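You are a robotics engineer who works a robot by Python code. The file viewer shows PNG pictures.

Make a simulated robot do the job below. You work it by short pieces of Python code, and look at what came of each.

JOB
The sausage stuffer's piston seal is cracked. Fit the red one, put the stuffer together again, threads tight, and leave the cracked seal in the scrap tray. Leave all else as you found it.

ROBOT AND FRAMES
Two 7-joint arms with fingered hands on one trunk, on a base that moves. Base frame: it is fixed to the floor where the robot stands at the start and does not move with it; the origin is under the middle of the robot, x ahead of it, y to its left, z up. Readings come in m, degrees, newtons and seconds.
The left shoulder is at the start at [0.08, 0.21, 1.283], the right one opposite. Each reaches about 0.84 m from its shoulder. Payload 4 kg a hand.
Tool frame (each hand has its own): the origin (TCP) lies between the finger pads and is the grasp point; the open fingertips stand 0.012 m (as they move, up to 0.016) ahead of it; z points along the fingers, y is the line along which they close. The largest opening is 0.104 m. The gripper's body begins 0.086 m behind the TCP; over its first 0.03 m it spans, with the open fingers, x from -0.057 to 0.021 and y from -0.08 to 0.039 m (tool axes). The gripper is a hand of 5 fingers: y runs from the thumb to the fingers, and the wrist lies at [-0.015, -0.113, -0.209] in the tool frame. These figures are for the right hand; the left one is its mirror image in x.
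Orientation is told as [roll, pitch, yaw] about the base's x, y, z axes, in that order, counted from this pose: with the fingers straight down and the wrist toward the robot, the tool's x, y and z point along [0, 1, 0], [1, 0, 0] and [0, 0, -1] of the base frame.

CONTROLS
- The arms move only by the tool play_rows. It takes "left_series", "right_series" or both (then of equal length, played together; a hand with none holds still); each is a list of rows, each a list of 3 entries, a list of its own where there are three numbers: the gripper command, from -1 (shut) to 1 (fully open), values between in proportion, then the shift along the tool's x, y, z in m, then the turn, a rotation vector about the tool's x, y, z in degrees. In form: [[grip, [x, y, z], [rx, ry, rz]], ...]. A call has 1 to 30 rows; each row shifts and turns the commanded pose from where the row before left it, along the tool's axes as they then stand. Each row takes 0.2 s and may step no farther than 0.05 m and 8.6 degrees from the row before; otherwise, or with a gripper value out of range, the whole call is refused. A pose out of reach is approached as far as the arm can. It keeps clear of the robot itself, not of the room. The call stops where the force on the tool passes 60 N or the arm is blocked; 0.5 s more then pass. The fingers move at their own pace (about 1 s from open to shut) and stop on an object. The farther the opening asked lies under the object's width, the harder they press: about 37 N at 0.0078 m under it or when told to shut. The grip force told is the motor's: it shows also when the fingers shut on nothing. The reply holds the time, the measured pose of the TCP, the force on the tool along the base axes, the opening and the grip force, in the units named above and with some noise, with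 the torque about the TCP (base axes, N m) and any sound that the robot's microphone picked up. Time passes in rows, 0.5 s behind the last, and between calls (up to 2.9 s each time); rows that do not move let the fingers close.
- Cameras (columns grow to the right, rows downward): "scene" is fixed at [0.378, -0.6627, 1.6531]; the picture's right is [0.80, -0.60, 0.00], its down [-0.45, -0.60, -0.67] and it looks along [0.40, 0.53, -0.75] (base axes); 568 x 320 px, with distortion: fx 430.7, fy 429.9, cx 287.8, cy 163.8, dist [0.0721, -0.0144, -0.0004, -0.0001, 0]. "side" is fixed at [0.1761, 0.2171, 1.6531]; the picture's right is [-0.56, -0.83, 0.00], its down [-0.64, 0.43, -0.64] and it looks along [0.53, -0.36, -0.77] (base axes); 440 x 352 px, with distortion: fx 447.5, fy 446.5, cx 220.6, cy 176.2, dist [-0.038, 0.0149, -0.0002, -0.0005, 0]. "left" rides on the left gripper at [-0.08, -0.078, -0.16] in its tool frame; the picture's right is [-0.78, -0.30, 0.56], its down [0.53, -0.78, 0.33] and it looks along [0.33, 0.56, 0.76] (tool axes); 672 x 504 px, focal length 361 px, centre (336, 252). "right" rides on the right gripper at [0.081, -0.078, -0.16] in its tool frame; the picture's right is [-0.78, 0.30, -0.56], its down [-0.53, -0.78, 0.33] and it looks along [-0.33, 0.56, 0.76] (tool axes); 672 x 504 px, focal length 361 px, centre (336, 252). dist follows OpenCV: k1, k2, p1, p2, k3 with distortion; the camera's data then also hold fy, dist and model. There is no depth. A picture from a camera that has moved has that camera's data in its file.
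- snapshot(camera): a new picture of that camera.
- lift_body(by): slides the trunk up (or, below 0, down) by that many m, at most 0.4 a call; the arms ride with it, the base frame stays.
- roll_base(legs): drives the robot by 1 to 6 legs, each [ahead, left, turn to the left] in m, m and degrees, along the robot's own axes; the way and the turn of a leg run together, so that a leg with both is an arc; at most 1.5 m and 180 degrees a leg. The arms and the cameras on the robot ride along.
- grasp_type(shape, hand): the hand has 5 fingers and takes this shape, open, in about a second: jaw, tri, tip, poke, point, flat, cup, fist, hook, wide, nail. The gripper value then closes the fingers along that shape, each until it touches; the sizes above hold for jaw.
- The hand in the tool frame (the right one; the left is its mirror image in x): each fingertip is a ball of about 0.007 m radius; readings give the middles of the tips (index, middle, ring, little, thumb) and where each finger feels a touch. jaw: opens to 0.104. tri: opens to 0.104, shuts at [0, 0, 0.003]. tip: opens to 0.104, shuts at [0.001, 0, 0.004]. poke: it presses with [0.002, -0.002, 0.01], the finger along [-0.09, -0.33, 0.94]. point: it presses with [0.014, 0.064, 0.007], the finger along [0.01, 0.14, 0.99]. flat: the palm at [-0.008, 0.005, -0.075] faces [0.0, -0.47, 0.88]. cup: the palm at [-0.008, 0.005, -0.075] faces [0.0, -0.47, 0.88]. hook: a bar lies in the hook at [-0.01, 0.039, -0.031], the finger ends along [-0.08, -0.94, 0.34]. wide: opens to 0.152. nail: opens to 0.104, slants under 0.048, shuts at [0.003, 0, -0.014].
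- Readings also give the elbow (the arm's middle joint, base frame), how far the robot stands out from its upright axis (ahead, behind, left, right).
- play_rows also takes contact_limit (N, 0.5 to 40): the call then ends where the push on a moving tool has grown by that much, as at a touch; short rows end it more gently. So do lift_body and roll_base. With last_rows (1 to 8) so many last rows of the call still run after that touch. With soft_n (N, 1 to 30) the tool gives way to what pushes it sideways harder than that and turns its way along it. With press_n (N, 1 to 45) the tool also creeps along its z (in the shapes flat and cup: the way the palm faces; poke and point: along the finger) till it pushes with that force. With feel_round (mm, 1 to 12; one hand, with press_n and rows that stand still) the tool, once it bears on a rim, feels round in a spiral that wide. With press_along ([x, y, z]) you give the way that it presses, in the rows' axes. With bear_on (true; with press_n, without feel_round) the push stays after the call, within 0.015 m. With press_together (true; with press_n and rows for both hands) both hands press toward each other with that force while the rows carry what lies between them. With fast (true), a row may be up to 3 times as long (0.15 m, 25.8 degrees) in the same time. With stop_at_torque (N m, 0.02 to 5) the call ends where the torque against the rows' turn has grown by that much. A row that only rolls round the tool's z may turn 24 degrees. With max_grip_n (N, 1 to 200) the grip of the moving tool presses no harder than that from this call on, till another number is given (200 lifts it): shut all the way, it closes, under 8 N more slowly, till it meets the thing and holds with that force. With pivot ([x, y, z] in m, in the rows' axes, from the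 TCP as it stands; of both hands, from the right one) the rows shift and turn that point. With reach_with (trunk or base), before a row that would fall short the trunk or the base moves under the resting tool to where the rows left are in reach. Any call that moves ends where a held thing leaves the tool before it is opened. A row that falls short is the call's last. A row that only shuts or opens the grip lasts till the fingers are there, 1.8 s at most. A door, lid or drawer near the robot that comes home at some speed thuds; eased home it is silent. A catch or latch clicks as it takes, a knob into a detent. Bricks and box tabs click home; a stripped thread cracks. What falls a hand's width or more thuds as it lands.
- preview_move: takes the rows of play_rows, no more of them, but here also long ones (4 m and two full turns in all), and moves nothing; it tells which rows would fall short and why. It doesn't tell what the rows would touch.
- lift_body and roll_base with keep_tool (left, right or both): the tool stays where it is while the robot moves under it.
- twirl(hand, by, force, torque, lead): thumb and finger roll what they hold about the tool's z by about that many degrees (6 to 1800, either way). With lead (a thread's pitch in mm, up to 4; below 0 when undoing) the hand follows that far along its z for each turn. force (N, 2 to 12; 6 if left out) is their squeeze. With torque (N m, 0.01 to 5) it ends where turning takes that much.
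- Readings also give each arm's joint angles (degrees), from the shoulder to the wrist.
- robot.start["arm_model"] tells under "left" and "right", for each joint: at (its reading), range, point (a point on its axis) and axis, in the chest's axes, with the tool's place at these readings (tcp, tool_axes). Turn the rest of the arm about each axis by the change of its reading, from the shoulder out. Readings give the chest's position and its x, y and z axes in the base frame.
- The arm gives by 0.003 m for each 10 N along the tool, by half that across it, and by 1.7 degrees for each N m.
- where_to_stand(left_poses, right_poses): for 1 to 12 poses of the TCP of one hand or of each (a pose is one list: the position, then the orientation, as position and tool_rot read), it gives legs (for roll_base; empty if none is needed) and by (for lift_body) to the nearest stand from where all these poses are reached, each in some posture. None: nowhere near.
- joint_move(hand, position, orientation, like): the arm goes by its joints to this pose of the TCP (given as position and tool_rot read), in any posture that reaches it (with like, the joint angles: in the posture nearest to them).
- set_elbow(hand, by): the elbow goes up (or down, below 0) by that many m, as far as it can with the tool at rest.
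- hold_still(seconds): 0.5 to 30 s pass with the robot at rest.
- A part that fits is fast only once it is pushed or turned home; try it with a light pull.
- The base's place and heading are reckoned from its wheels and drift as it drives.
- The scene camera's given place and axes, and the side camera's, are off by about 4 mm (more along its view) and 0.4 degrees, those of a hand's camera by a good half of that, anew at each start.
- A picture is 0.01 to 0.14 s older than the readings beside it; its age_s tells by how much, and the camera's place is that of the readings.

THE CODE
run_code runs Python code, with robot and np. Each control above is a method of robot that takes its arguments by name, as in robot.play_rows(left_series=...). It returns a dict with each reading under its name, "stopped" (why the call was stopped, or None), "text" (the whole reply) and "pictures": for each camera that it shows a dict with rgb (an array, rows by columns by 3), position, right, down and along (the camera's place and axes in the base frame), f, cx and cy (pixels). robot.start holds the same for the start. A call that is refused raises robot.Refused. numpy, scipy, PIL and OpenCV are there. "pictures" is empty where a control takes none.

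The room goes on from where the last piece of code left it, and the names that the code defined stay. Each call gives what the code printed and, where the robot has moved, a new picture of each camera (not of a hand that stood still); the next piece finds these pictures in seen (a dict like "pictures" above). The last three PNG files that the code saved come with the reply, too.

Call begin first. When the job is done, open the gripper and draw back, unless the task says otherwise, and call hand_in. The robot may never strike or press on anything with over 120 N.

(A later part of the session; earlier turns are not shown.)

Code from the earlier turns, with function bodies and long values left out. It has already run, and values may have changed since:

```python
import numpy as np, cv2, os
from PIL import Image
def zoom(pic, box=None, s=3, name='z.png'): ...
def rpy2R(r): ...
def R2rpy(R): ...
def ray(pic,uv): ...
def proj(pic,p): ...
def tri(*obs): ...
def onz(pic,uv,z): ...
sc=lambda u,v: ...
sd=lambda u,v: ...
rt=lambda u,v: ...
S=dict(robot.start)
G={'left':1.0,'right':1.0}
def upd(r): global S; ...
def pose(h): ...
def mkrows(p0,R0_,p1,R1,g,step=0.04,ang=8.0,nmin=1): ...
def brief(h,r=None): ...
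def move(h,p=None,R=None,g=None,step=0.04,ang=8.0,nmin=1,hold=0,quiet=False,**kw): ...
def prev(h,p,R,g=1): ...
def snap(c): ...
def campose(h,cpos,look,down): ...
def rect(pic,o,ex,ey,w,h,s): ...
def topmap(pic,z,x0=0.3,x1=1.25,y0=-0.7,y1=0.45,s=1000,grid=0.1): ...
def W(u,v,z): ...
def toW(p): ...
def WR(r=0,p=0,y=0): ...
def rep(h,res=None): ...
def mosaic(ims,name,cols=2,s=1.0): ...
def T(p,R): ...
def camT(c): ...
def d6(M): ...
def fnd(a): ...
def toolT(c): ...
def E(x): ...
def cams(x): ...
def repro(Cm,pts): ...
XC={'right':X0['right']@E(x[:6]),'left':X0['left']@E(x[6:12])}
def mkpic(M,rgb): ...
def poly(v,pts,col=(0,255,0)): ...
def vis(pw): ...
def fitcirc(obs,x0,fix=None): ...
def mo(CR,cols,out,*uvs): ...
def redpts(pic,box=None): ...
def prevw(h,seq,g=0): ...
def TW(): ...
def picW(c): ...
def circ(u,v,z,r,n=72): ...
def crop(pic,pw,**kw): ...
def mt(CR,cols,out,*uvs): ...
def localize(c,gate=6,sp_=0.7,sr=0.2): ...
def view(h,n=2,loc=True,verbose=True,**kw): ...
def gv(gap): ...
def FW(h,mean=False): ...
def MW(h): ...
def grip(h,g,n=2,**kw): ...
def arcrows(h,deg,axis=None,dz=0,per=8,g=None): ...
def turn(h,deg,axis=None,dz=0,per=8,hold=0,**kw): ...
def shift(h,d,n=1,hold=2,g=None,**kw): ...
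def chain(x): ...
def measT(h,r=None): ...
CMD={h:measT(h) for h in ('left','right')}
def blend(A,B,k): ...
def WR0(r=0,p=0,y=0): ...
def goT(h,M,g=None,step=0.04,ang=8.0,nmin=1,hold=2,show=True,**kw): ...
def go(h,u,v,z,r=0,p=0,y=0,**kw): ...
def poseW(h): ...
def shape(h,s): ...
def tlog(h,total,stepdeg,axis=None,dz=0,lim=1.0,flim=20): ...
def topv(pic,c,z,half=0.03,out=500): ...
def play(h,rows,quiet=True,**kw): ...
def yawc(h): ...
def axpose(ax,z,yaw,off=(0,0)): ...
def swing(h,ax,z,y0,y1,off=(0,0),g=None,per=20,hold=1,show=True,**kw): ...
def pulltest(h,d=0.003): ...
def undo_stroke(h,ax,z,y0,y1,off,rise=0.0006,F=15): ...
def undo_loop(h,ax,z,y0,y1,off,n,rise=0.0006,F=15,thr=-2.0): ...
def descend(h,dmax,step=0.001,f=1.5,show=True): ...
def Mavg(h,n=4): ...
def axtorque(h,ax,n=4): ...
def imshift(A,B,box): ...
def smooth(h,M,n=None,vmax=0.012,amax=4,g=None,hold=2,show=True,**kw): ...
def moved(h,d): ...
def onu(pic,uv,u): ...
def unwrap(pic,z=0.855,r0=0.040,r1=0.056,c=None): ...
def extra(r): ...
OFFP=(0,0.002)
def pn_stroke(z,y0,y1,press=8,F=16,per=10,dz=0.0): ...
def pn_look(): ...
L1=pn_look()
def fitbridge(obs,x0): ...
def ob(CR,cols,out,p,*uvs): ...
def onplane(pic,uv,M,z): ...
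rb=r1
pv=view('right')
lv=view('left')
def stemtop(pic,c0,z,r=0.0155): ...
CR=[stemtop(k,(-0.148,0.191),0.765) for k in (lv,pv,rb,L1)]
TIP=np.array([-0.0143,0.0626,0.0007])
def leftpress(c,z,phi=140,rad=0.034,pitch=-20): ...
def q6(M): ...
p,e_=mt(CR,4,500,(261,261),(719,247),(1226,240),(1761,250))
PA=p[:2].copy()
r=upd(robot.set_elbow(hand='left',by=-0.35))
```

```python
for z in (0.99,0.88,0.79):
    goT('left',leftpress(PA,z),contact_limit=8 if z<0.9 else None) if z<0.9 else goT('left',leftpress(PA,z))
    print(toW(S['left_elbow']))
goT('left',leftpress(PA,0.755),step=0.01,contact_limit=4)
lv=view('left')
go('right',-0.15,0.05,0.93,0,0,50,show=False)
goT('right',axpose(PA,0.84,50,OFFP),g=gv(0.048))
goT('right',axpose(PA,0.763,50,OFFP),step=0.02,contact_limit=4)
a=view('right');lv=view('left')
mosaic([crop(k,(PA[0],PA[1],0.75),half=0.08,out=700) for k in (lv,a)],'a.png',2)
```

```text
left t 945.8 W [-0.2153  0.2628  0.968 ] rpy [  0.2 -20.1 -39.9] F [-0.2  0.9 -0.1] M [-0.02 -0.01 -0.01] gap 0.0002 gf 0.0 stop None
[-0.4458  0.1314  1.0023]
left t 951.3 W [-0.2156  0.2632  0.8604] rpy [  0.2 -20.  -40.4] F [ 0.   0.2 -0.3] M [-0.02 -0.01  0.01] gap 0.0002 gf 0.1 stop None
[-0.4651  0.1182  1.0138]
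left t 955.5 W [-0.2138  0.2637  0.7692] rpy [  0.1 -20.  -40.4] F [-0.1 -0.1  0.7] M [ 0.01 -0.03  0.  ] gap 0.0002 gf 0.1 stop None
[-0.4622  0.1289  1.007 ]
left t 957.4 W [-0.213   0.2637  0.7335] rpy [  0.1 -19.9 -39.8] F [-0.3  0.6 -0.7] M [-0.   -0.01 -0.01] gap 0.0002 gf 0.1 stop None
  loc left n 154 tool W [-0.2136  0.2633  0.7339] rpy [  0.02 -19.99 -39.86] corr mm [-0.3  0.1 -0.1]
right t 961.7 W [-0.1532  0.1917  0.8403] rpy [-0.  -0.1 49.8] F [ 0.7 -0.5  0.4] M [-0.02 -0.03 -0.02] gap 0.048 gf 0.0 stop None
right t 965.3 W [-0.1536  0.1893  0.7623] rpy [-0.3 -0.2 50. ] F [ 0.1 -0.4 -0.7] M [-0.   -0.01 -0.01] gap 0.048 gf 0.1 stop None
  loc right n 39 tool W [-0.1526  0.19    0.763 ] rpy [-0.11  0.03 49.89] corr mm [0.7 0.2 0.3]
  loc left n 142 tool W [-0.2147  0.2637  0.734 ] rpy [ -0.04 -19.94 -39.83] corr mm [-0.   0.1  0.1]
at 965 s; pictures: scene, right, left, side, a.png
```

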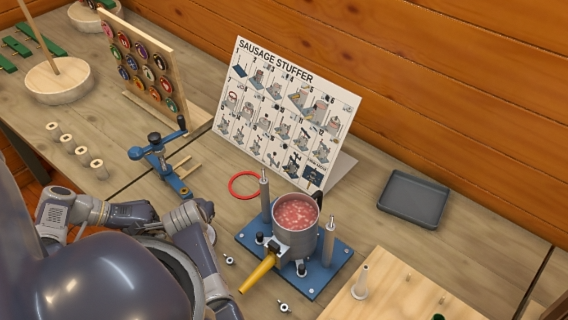

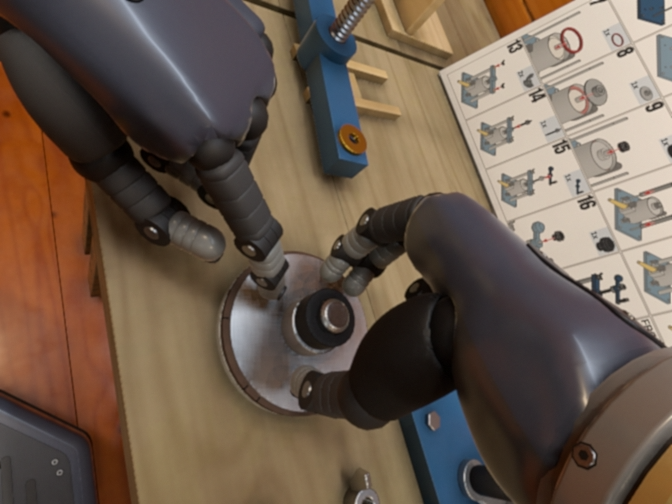

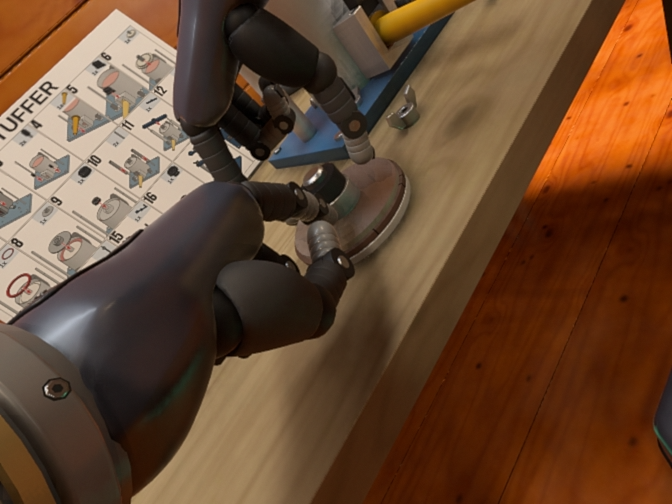

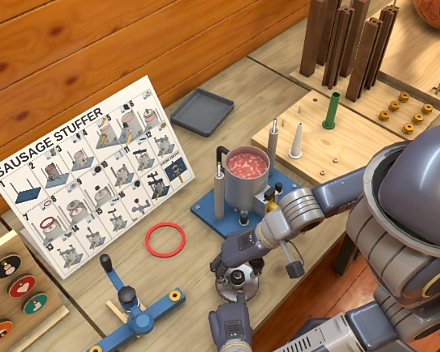

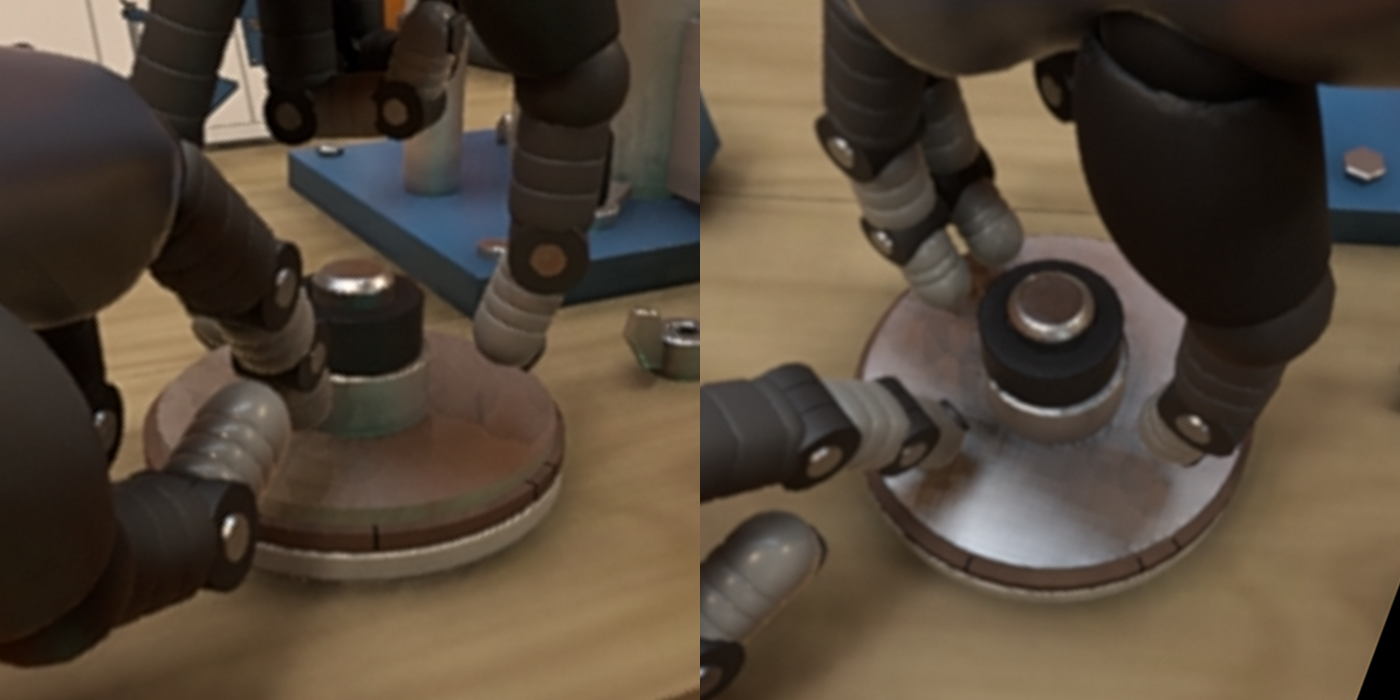

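```python
def pressto(h,f,step=0.0015,dmax=0.03,show=True):
    p,R=poseW(h);d=[float(x) for x in R.T@np.array([0,0,-step])]
    for i in range(int(dmax/step)):
        r=play(h,[[G[h],d,[0,0,0]]]+[[G[h],[0,0,0],[0,0,0]]]*2)
        F=FW(h,True)
        if show and F[2]>1: print('  z cmd %.4f meas %.4f'%(CMD[h][2,3],measT(h,r)[2,3]),F.round(1),S[h+'_fingertips'][0])
        if F[2]>f or r['stopped']: return True
    return False
pressto('left',20,dmax=0.027);extra(S)
lv=view('left');a=view('right')
mosaic([crop(k,(PA[0],PA[1],0.75),half=0.08,out=700) for k in (lv,a)],'a.png',2)
```

```text
z cmd 0.7194 meas 0.7200 [-0.7  0.6  2.7] [-0.014, 0.0632, -0.0002]
  z cmd 0.7179 meas 0.7189 [-0.6  0.6  3.4] [-0.0141, 0.0644, -0.0018]
  z cmd 0.7164 meas 0.7187 [-0.8  0.3  6.2] [-0.0141, 0.0644, -0.0018]
  z cmd 0.7149 meas 0.7183 [-0.2  0.3  7.9] [-0.0139, 0.0644, 0.0001]
  z cmd 0.7134 meas 0.7165 [ 0.  -0.   9.9] [-0.014, 0.0632, -0.0009]
  z cmd 0.7119 meas 0.7163 [-0.1  0.7 11.8] [-0.0144, 0.0644, -0.0011]
  z cmd 0.7104 meas 0.7161 [-0.5  1.3 14.5] [-0.0144, 0.0644, -0.0011]
  z cmd 0.7089 meas 0.7159 [-0.7  1.1 16.7] [-0.0144, 0.0644, -0.0011]
  z cmd 0.7074 meas 0.7159 [-0.8  0.3 18.8] [-0.0141, 0.064, 0.0008]
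   >> left_touch: [[-0.0131, 0.0628, 0.0029], -, -, -, -]
  loc left n 103 tool W [-0.2141  0.2622  0.7158] rpy [ -0.33 -22.49 -39.84] corr mm [-0.  -0.  -0.1]
  loc right n 46 tool W [-0.1532  0.1892  0.7639] rpy [-0.05 -0.02 49.97] corr mm [0.4 0.5 0. ]
at 981 s; pictures: scene, left, side, a.png
```

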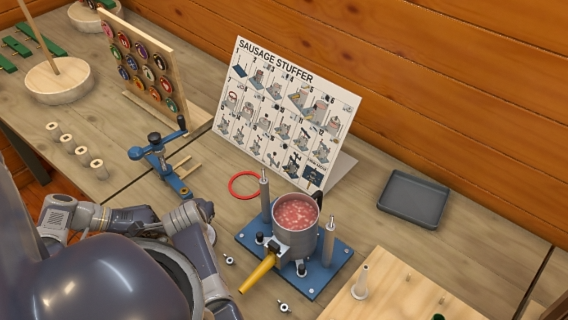

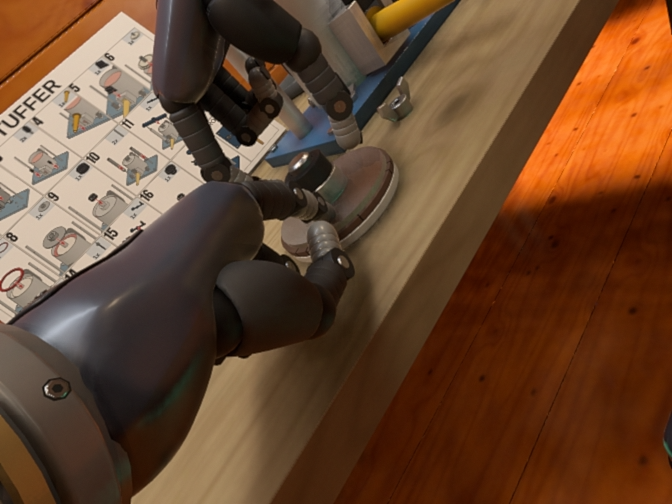

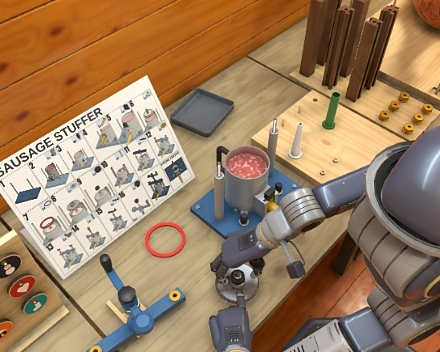

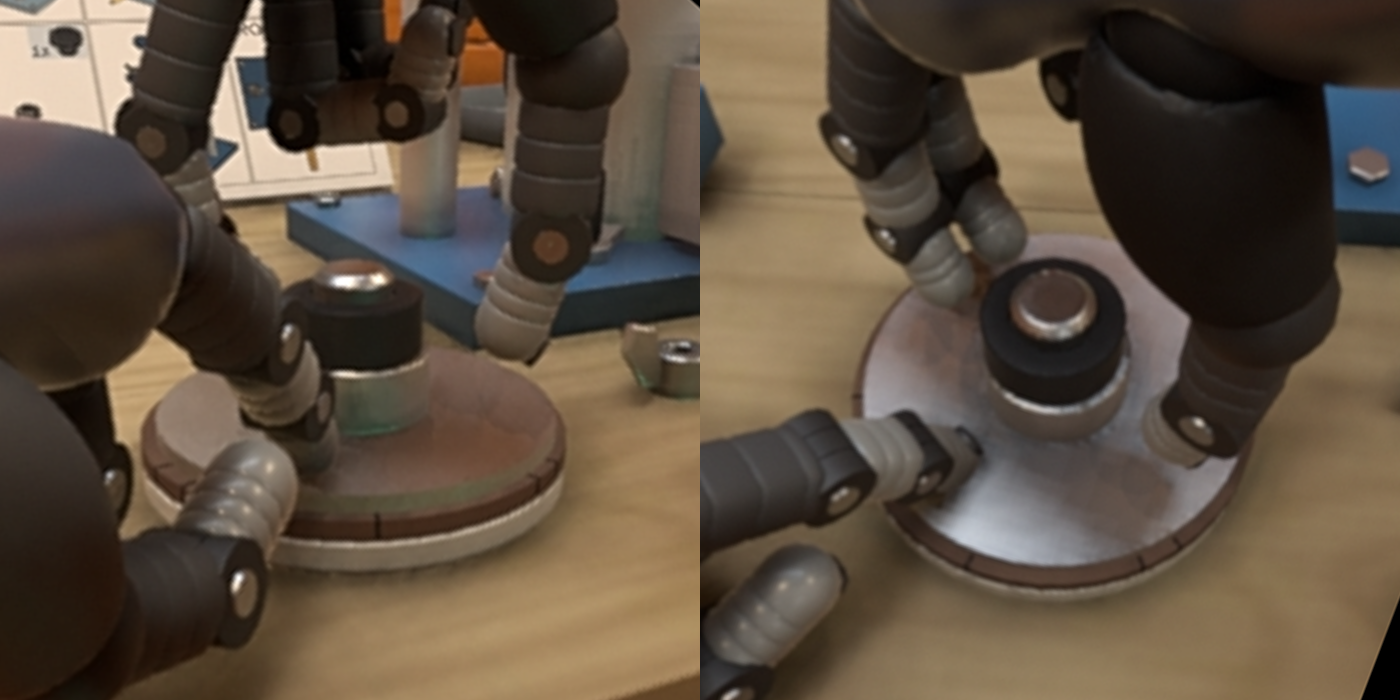

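```python
goT('right',axpose(PA,0.7622,50,OFFP),show=False)
play('right',[[-1,[0,0,0],[0,0,0]]]*3,max_grip_n=22);print(S['right_fingertips'],S['right_gripper_force'])
U=[a]
play('right',[[-1,[0,0,0.002],[0,0,0]]])
for i in range(3):
    r=play('right',arcrows('right',20,PA,per=7),stop_at_torque=0.6)
    print(round(yawc('right')),'R F',FW('right').round(1),'M',MW('right').round(2),'L F',FW('left').round(1),S['right_gripper_force'],S['right_finger_gap'],S['stopped']);extra(r)
    U.append(view('right',n=1,verbose=False))
    if S['stopped']: break
mosaic([unwrap(k,z=0.7335,c=PA) for k in U],'b.png',1,1.3)
```

```text
[[0.0091, 0.0195, 0.003], [-0.0094, 0.0198, 0.0041], [-0.0237, -0.0077, -0.0623], [-0.0365, -0.0069, -0.0678], [0.0011, -0.0181, 0.0026]] 18.0
70 R F [0.1 0.3 3.4] M [ 0.04 -0.04 -0.13] L F [ 0.7 -0.7 20.1] 22.0 0.0237 None
   >> left_touch: [[-0.0141, 0.0609, 0.0037], -, -, -, -]
   >> right_touch: [[0.0068, 0.0163, 0.0038], [-0.007, 0.0155, 0.0059], -, -, [0.003, -0.0128, 0.002]]
90 R F [3.8 2.8 0.2] M [ 0.1  -0.1  -0.33] L F [-2.6 -0.5 21.4] 21.7 0.0237 None
   >> left_touch: [[-0.0136, 0.0606, 0.0035], -, -, -, -]
   >> right_touch: [[0.0072, 0.0174, 0.004], [-0.0076, 0.0172, 0.0078], -, -, [0.0022, -0.0125, 0.0017]]
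110 R F [7.9 6.  0.3] M [ 0.08 -0.08 -0.36] L F [-4.7 -1.9 20.8] 22.3 0.0233 None
   >> left_touch: [[-0.0154, 0.0603, 0.0032], -, -, -, -]
   >> right_touch: [[0.0081, 0.0173, 0.0039], [-0.0077, 0.013, 0.008], -, -, [-0.0027, -0.0106, 0.0012]]
at 989 s; pictures: scene, right, left, side, b.png
```

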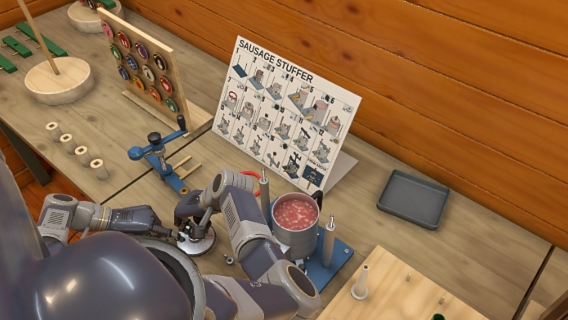

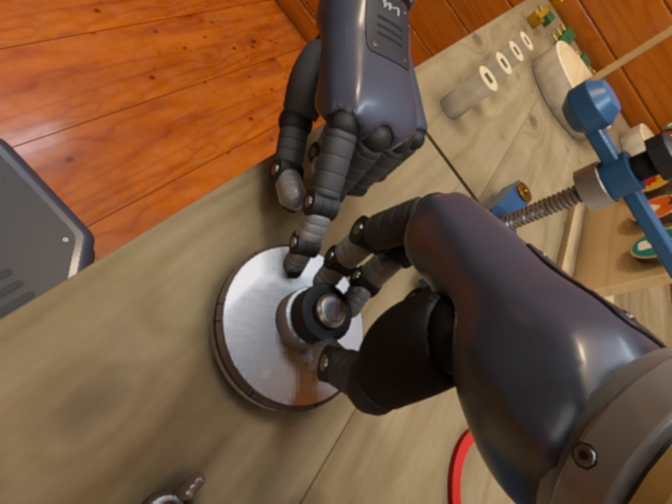

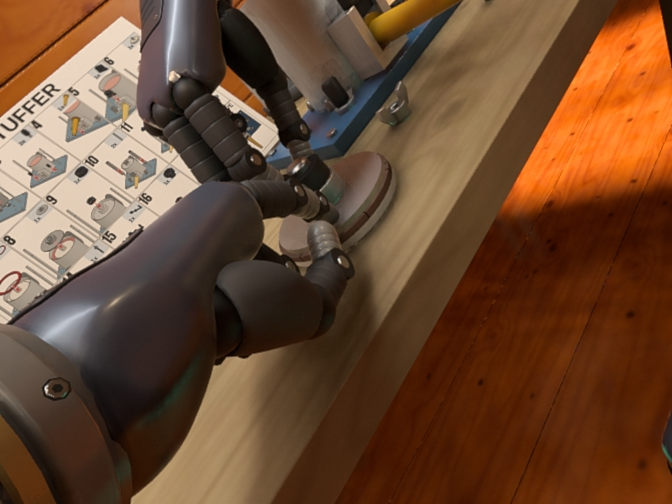

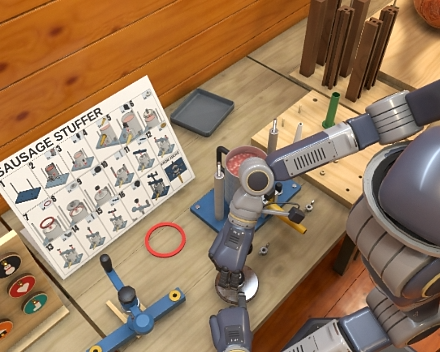

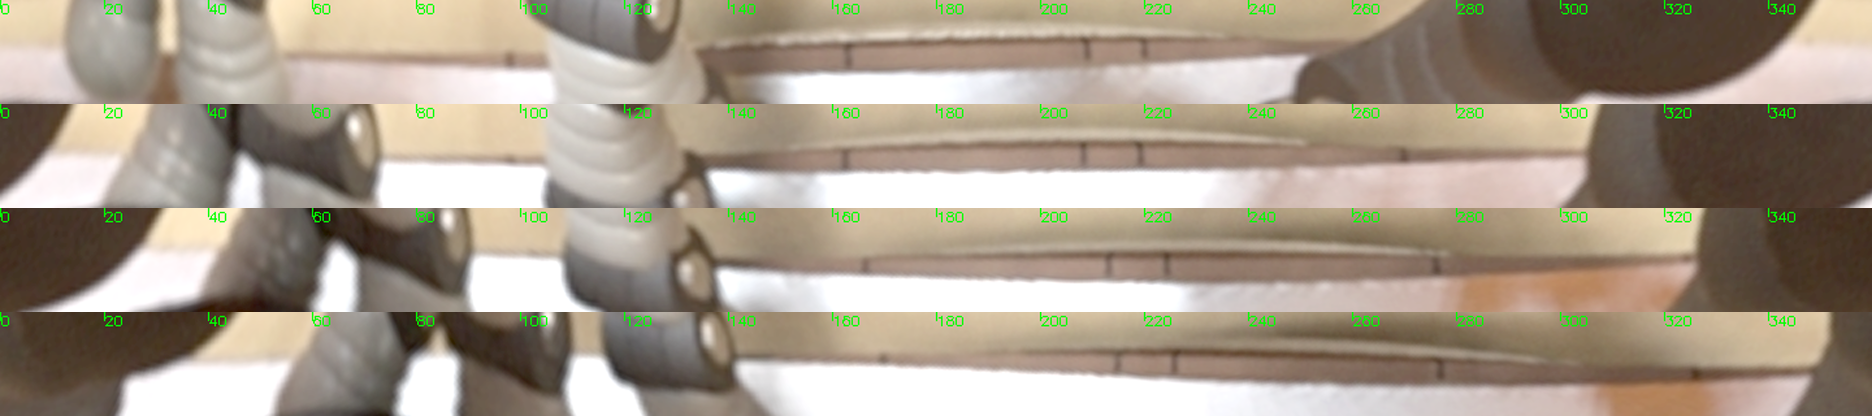

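```python
play('right',[[gv(0.048),[0,0,0],[0,0,0]]]*2)
swing('right',PA,0.765,110,45,OFFP)
pressto('left',29,dmax=0.012)
a=view('right');lv=view('left')
CR=[crop(k,(PA[0],PA[1],0.765),half=0.03,out=500) for k in (lv,a)];mosaic(CR,'a.png',2)
def findstem(pic,z=0.7696,c0=None):
    c0=PA if c0 is None else c0
    im=topv(pic,c0,z-0.005,half=0.03,out=300);g=cv2.GaussianBlur(cv2.cvtColor(im,cv2.COLOR_RGB2GRAY),(0,0),1)
    return im
Image.fromarray(topv(a,PA,0.7696,half=0.02,out=400)).save('b.png')
```

```text
right t 993.2 W [-0.1527  0.1914  0.7657] rpy [ 0.2 -0.4 44.8] F [-0.1  0.7  0.3] M [-0.04 -0.01  0.02] gap 0.0477 gf 0.1 stop None
   >> left_touch: [[-0.0146, 0.0621, 0.0022], -, -, -, -]
  z cmd 0.7059 meas 0.7158 [-3.4 -0.9 21.8] [-0.0141, 0.0642, 0.0002]
  z cmd 0.7044 meas 0.7144 [-3.3  0.4 23.6] [-0.0142, 0.0638, -0.0014]
  z cmd 0.7029 meas 0.7139 [-2.8  0.3 24.8] [-0.0142, 0.0638, -0.0014]
  z cmd 0.7014 meas 0.7141 [-3.7  0.2 27.3] [-0.0142, 0.0638, -0.0014]
  z cmd 0.6999 meas 0.7137 [-2.9  0.5 29.3] [-0.0142, 0.0638, -0.0014]
  loc right n 55 tool W [-0.1528  0.1911  0.7663] rpy [ 0.17 -0.23 44.83] corr mm [ 0.4  0.3 -0. ]
  loc left n 91 tool W [-0.213   0.2615  0.713 ] rpy [ -0.38 -23.9  -40.06] corr mm [-0.4  0.  -0.4]
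at 998 s; pictures: scene, right, left, side, a.png, b.png
```

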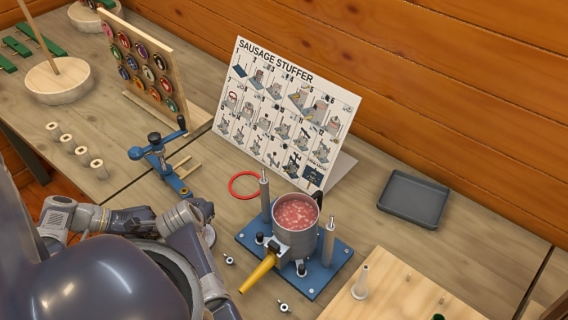

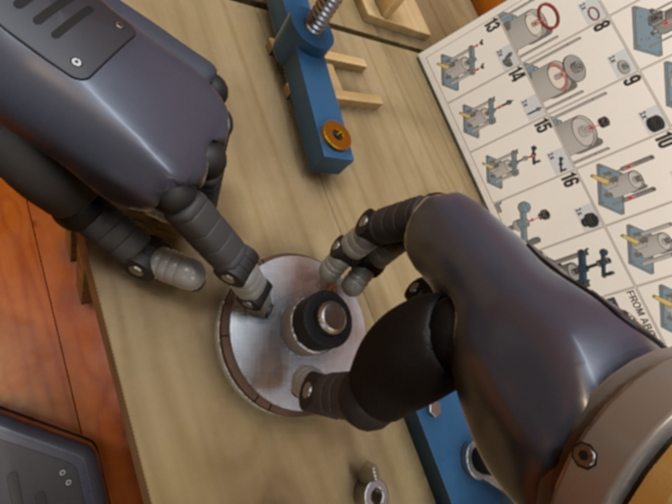

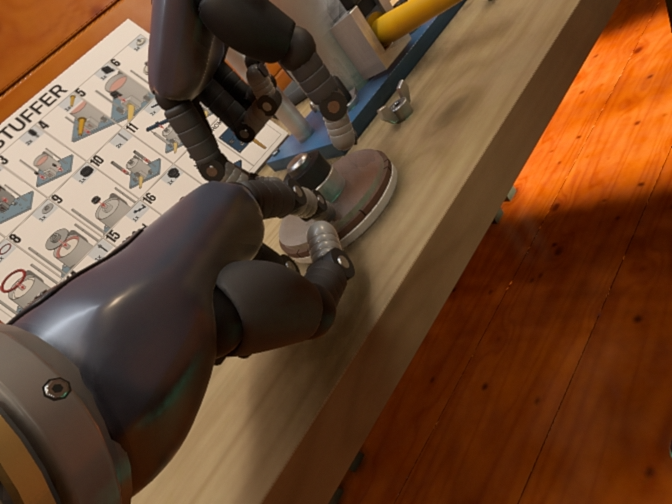

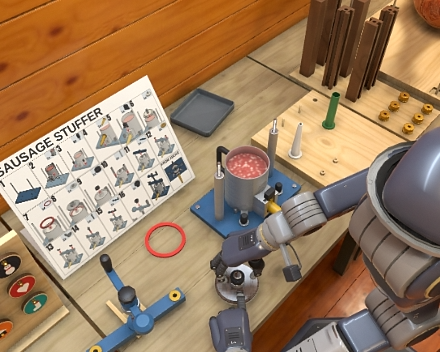

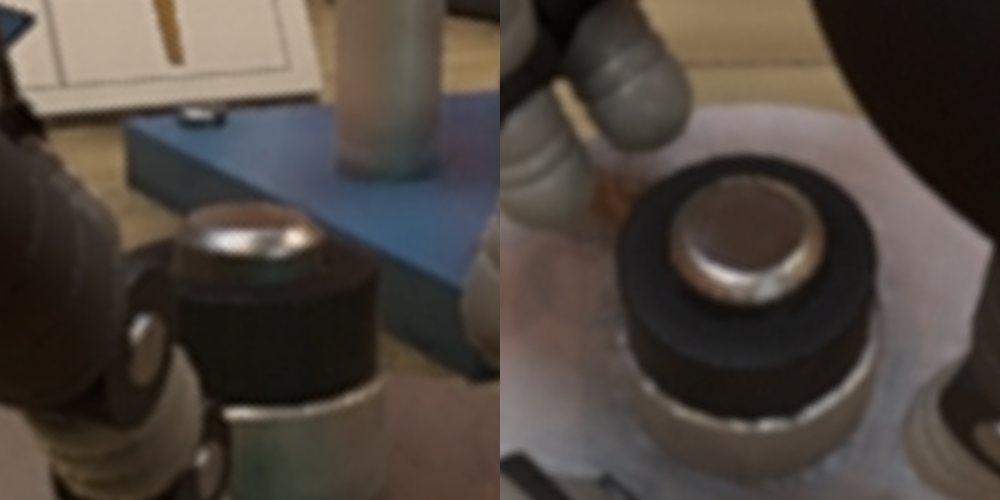

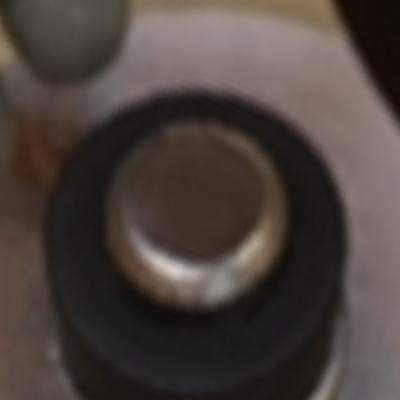

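```python
goT('right',axpose(PA,0.7615,45,OFFP),show=False)
U=[a]
play('right',[[-1,[0,0,0],[0,0,0]]]*2,max_grip_n=40);print(S['right_fingertips'],S['right_gripper_force'])
r=play('right',[[-1,[0,0,0.002],[0,0,0]]]+arcrows('right',64,PA,per=8),stop_at_torque=0.9)
print(round(yawc('right')),'R F',FW('right').round(1),'M',MW('right').round(2),'L F',FW('left').round(1),S['right_gripper_force'],S['right_finger_gap'],S['stopped']);extra(r)
U.append(view('right',n=1,verbose=False))
play('right',[[gv(0.048),[0,0,0],[0,0,0]]]*2)
U.append(view('right',n=1,verbose=False))
mosaic([unwrap(k,z=0.7335,c=PA) for k in U],'b.png',1,1.3)
mosaic([crop(k,(PA[0],PA[1],0.75),half=0.05,out=500) for k in U],'a.png',3)
```

```text
[[0.009, 0.0204, 0.0034], [-0.0136, 0.018, 0.003], [-0.0244, -0.0064, -0.0617], [-0.0366, -0.0082, -0.0675], [-0.0004, -0.0152, 0.0017]] 36.9
109 R F [12.2  3.1  0.2] M [ 0.15 -0.21 -0.42] L F [-6.   1.  31.2] 36.4 0.0203 None
   >> left_touch: [[-0.0152, 0.062, 0.0017], -, -, -, -]
   >> right_touch: [[0.0019, 0.0194, 0.0042], [-0.006, 0.0121, 0.0091], -, -, [0.0027, -0.0108, 0.002]]
at 1006 s; pictures: scene, right, side, b.png, a.png
```

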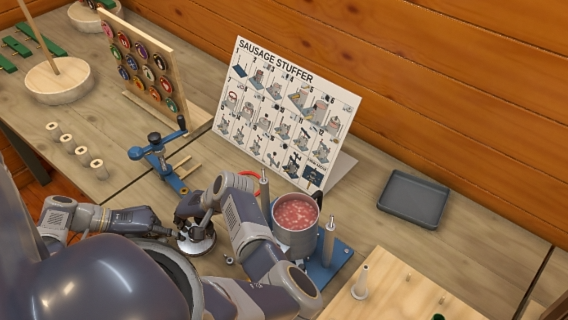

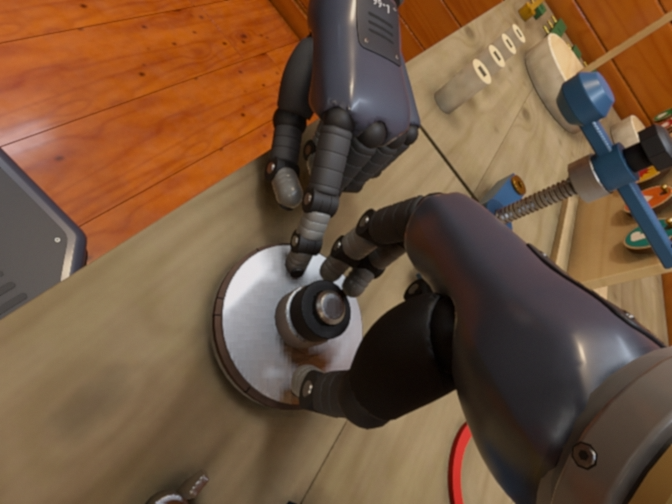

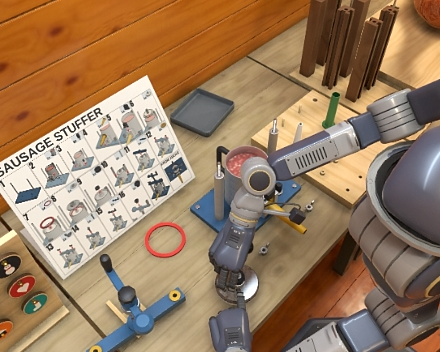

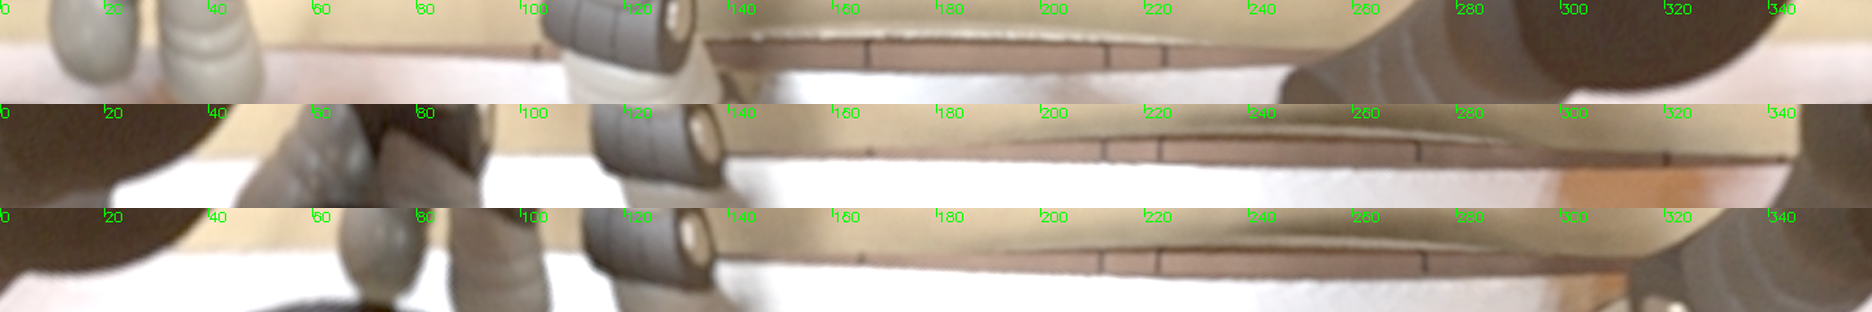

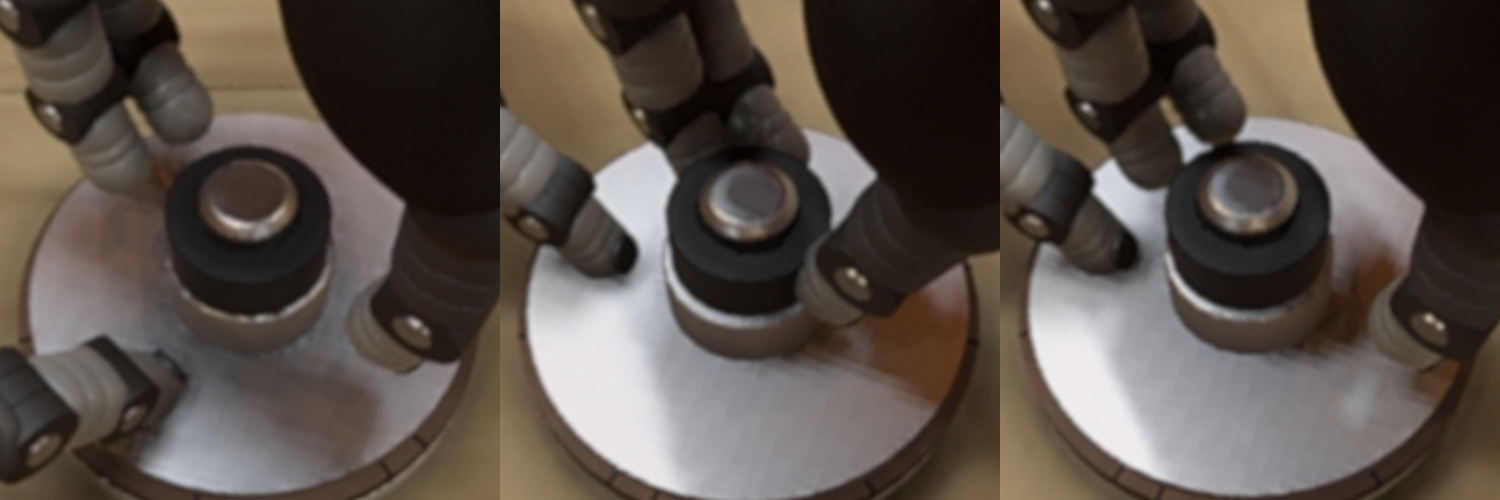

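```python
swing('right',PA,0.762,109,45,OFFP)
play('right',[[-1,[0,0,0],[0,0,0]]]*3,max_grip_n=16)
for i in range(3):
    r=play('right',arcrows('right',20,PA,per=8))
    print(round(yawc('right')),'R F',FW('right').round(1),'M',MW('right').round(2),'L F',FW('left').round(1),S['right_gripper_force'],S['right_finger_gap'],S['right_fingertips'][:2],S['right_fingertips'][4])
play('right',[[gv(0.048),[0,0,0],[0,0,0]]]*2)
lv2=view('left')
mosaic([crop(k,(PA[0],PA[1],0.755),half=0.03,out=600) for k in (lv,lv2)],'a.png',2)
```

```text
right t 1007.5 W [-0.1529  0.1915  0.7631] rpy [-0.2 -0.3 45. ] F [ 0.1  0.2 -0.4] M [-0.01 -0.01  0.01] gap 0.047 gf 0.1 stop None
   >> left_touch: [[-0.0129, 0.0616, 0.002], -, -, -, -]
65 R F [3.3 0.4 1. ] M [ 0.02 -0.06 -0.17] L F [-1.7  1.1 28.8] 16.3 0.0228 [[0.0083, 0.021, 0.0041], [-0.0099, 0.0173, 0.0044]] [0.0028, -0.0182, 0.0031]
85 R F [ 5.   1.4 -0.2] M [ 0.05 -0.05 -0.3 ] L F [-3.6  1.4 28.9] 16.0 0.0233 [[0.0091, 0.0211, 0.0042], [-0.0099, 0.0173, 0.0044]] [0.0021, -0.0177, 0.002]
105 R F [4.3 2.8 0.2] M [ 0.05  0.01 -0.22] L F [-3.   0.4 29.9] 15.9 0.023 [[0.0091, 0.0211, 0.0042], [-0.0092, 0.017, 0.0032]] [0.0003, -0.017, 0.002]
  loc left n 86 tool W [-0.2123  0.2617  0.7135] rpy [ -0.47 -23.9  -39.9 ] corr mm [-0.1 -0.1 -0.2]
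at 1015 s; pictures: scene, right, side, a.png
```

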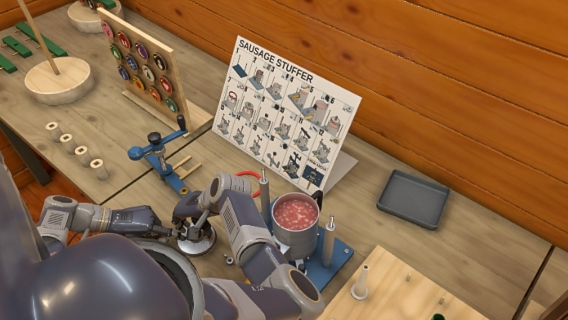

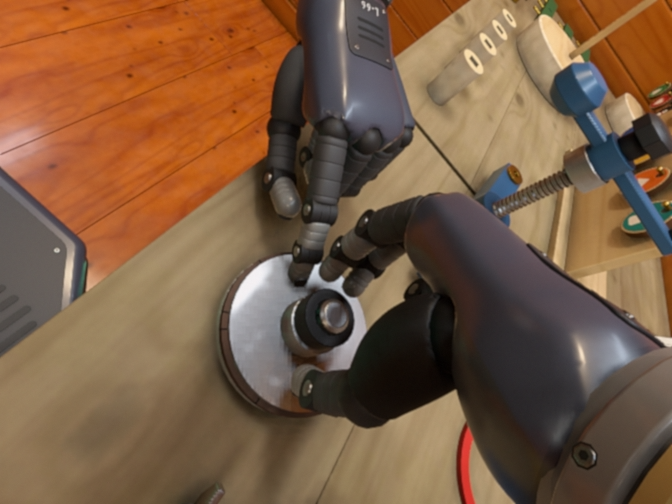

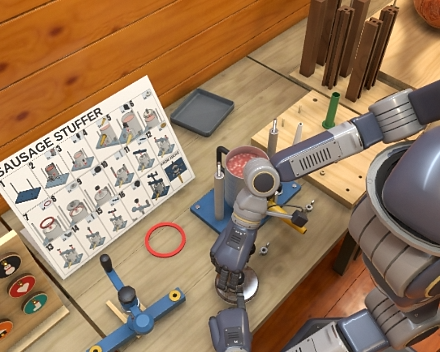

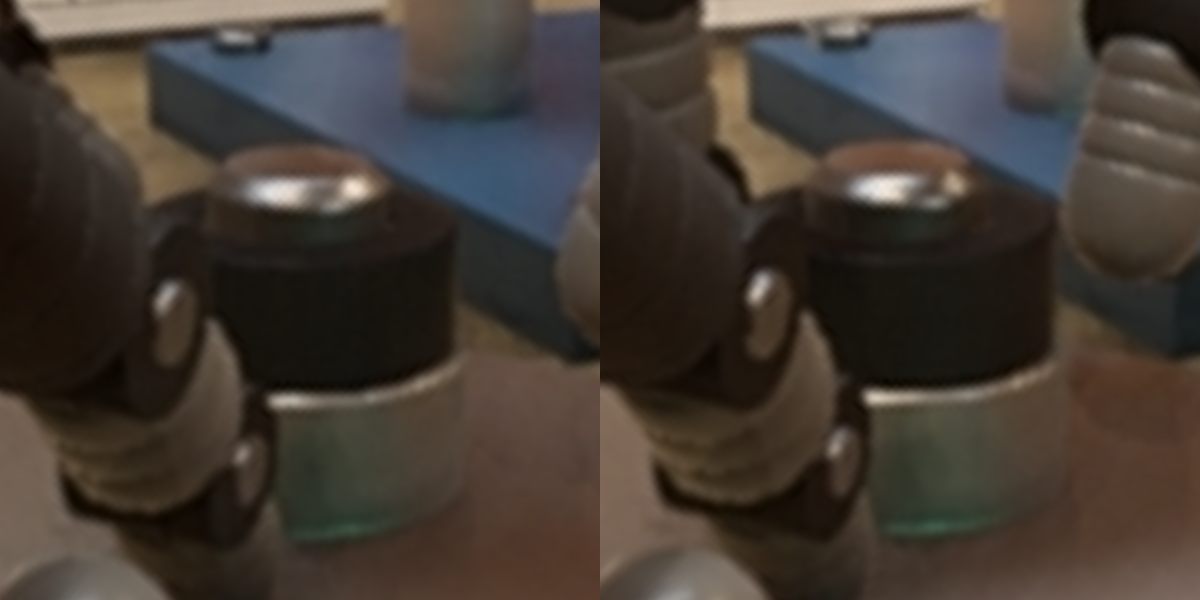

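```python
goT('left',leftpress(PA,0.76),step=0.005)
swing('right',PA,0.80,105,50,OFFP,show=False)
lv=view('left',n=3);a=view('right',n=3)
CR=[crop(lv,(PA[0],PA[1],0.735),half=0.06,out=900),crop(a,(PA[0],PA[1],0.735),half=0.06,out=900)]
mosaic(CR,'a.png',2)
```

```text
left t 1016.7 W [-0.214   0.2637  0.7388] rpy [ -0.  -19.9 -40. ] F [-0.6 -0.2 -0.4] M [0.03 0.03 0.03] gap 0.0962 gf 0.0 stop None
Traceback (most recent call last):
  File "code90", line 3, in <module>
    swing('right',PA,0.80,105,50,OFFP,show=False)
    ~~~~~^^^^^^^^^^^^^^^^^^^^^^^^^^^^^^^^^^^^^^^^
  File "code35", line 14, in swing
    r=play(h,rows+[[g,[0,0,0],[0,0,0]]]*hold,**kw)
  File "code33", line 6, in play
    r=upd(robot.play_rows(**{h+'_series':ch},**kw))
          ~~~~~~~~~~~~~~~^^^^^^^^^^^^^^^^^^^^^^^^^
Refused: row 2 steps farther than a row can; nothing moved
at 1017 s; pictures: scene, left, side
```

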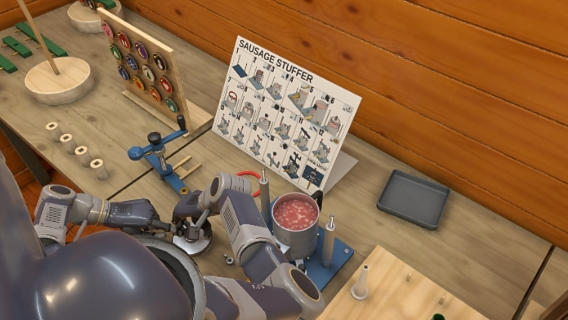

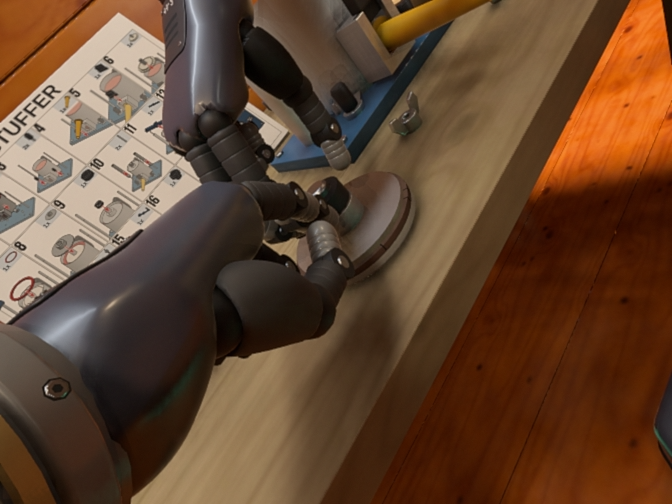

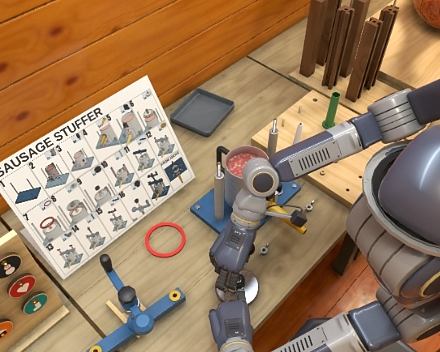

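```python
goT('right',axpose(PA,0.765,50,OFFP),show=False)
goT('right',axpose(PA,0.80,50,OFFP),show=False)
goT('left',leftpress(PA,0.755,rad=0.08),step=0.02)
lv=view('left',n=3);a=view('right',n=3)
CR=[crop(lv,(PA[0],PA[1],0.735),half=0.06,out=900),crop(a,(PA[0],PA[1],0.735),half=0.06,out=900)]
mosaic(CR,'a.png',2)
```

```text
left t 1021.4 W [-0.249   0.2922  0.7336] rpy [  0.1 -19.9 -40. ] F [ 0.8  0.2 -0.2] M [-0.02 -0.02 -0.01] gap 0.0962 gf 0.0 stop None
  loc left n 128 tool W [-0.2485  0.2922  0.734 ] rpy [  0.01 -20.02 -39.78] corr mm [0.1 0.3 0.1]
  loc right n 66 tool W [-0.1525  0.1907  0.8004] rpy [ 0.38  0.31 49.92] corr mm [ 0.5 -0.   0.2]
at 1021 s; pictures: scene, right, left, side, a.png
```

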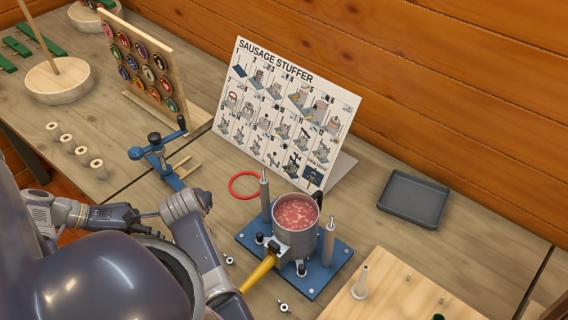

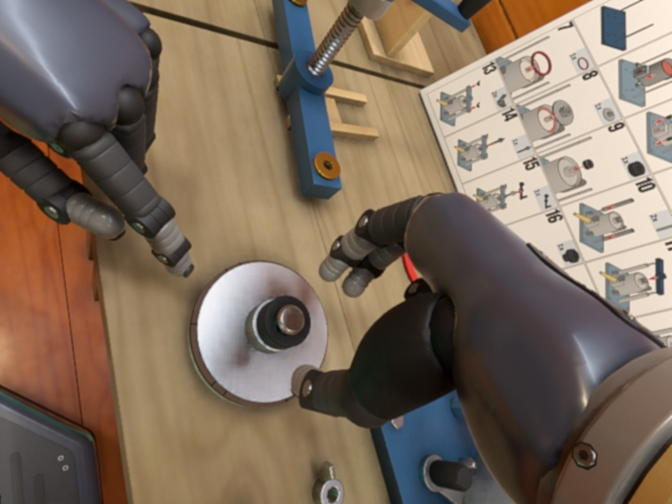

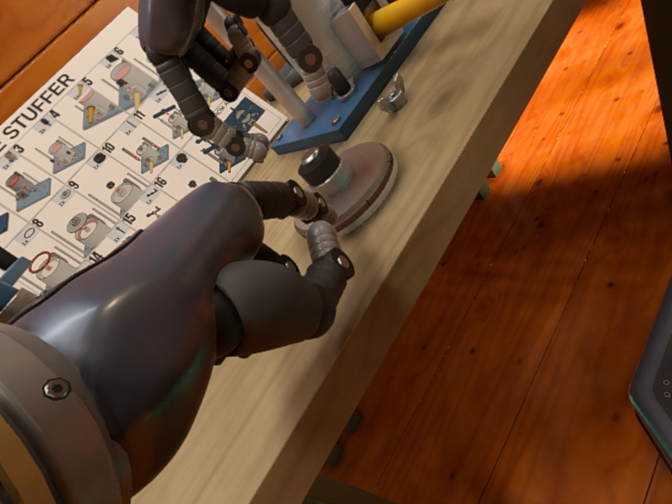

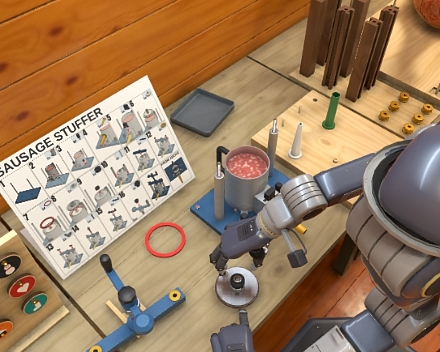

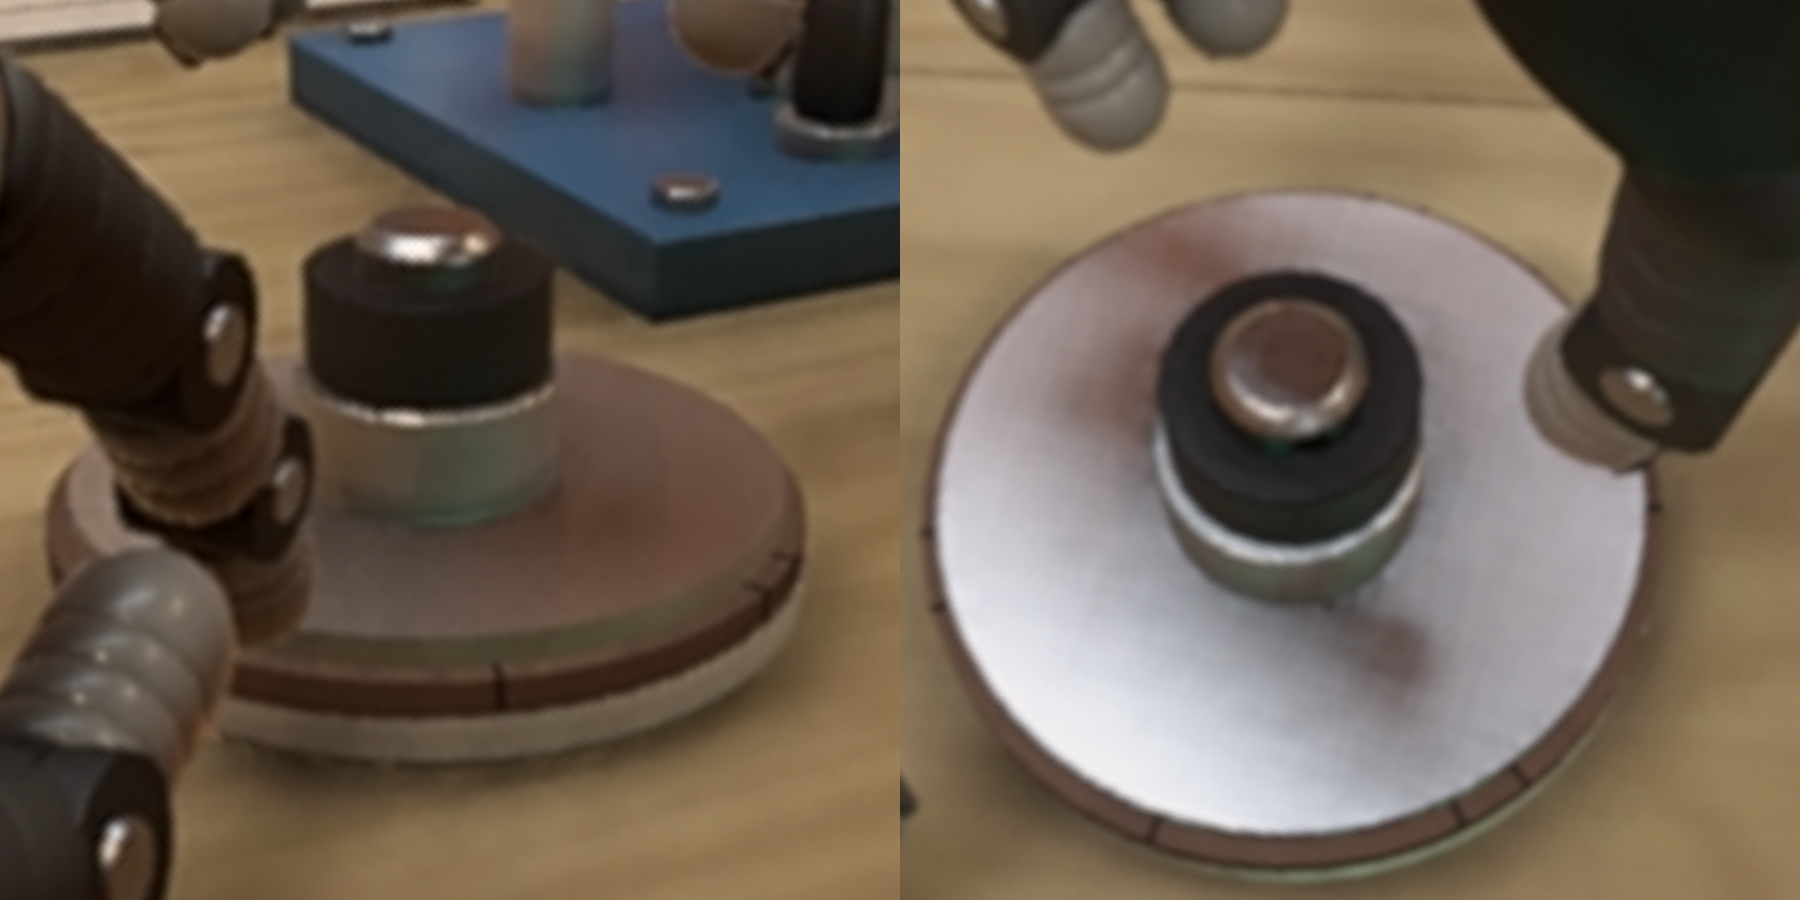

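```python
p,e_=mt(CR,2,900,(428,228),(1288,358));print(p,e_);PA=p[:2].copy()
fx=(0,1)
print('seal top',fitcirc(mo(CR,2,900,(430,683),(805,520),(48,520),(1290,863),(924,520),(1658,500),(1151,836),(1526,780)),(*PA,0.732,0.049)))
print('plate top',fitcirc(mo(CR,2,900,(430,638),(788,490),(1290,833),(937,520),(1647,500),(1290,192),(620,362)),(*PA,0.737,0.046)))
def zfront(pic,uv,r):
    o,v=ray(pic,uv);d=o[:2]-PA;a=v[:2]@v[:2];b=2*d@v[:2];c=d@d-r*r;t=(-b-np.sqrt(b*b-4*a*c))/2/a;return round(o[2]+t*v[2],4)
for n,y,r in (('plate top',638,.046),('plate bot',668,.046),('seal top',683,.049),('seal bot',715,.049),('flange bot',760,.0485),('hub bot',528,.0165),('hub top',420,.0165),('nut bot',408,.0155),('nut top',312,.0155)): print(n,zfront(CR[0],(430,y),r))
```

```text
[-0.1573  0.199   0.7688] [4.5, 4.9]
seal top (array([-0.1585,  0.1997,  0.7325,  0.0485]), array([1.5, 3.9, 2. , 0.3, 2.9, 0.9, 2.9, 3.3]))
plate top (array([-0.1584,  0.1996,  0.7367,  0.0463]), array([0.1, 2.4, 2.4, 1.1, 0.8, 0.5, 1.2]))
plate top 0.7359
plate bot 0.7321
seal top 0.7319
seal bot 0.7278
flange bot 0.7216
hub bot 0.7352
hub top 0.7497
nut bot 0.7509
nut top 0.7633
at 1021 s; pictures: none, as the robot has not moved
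```

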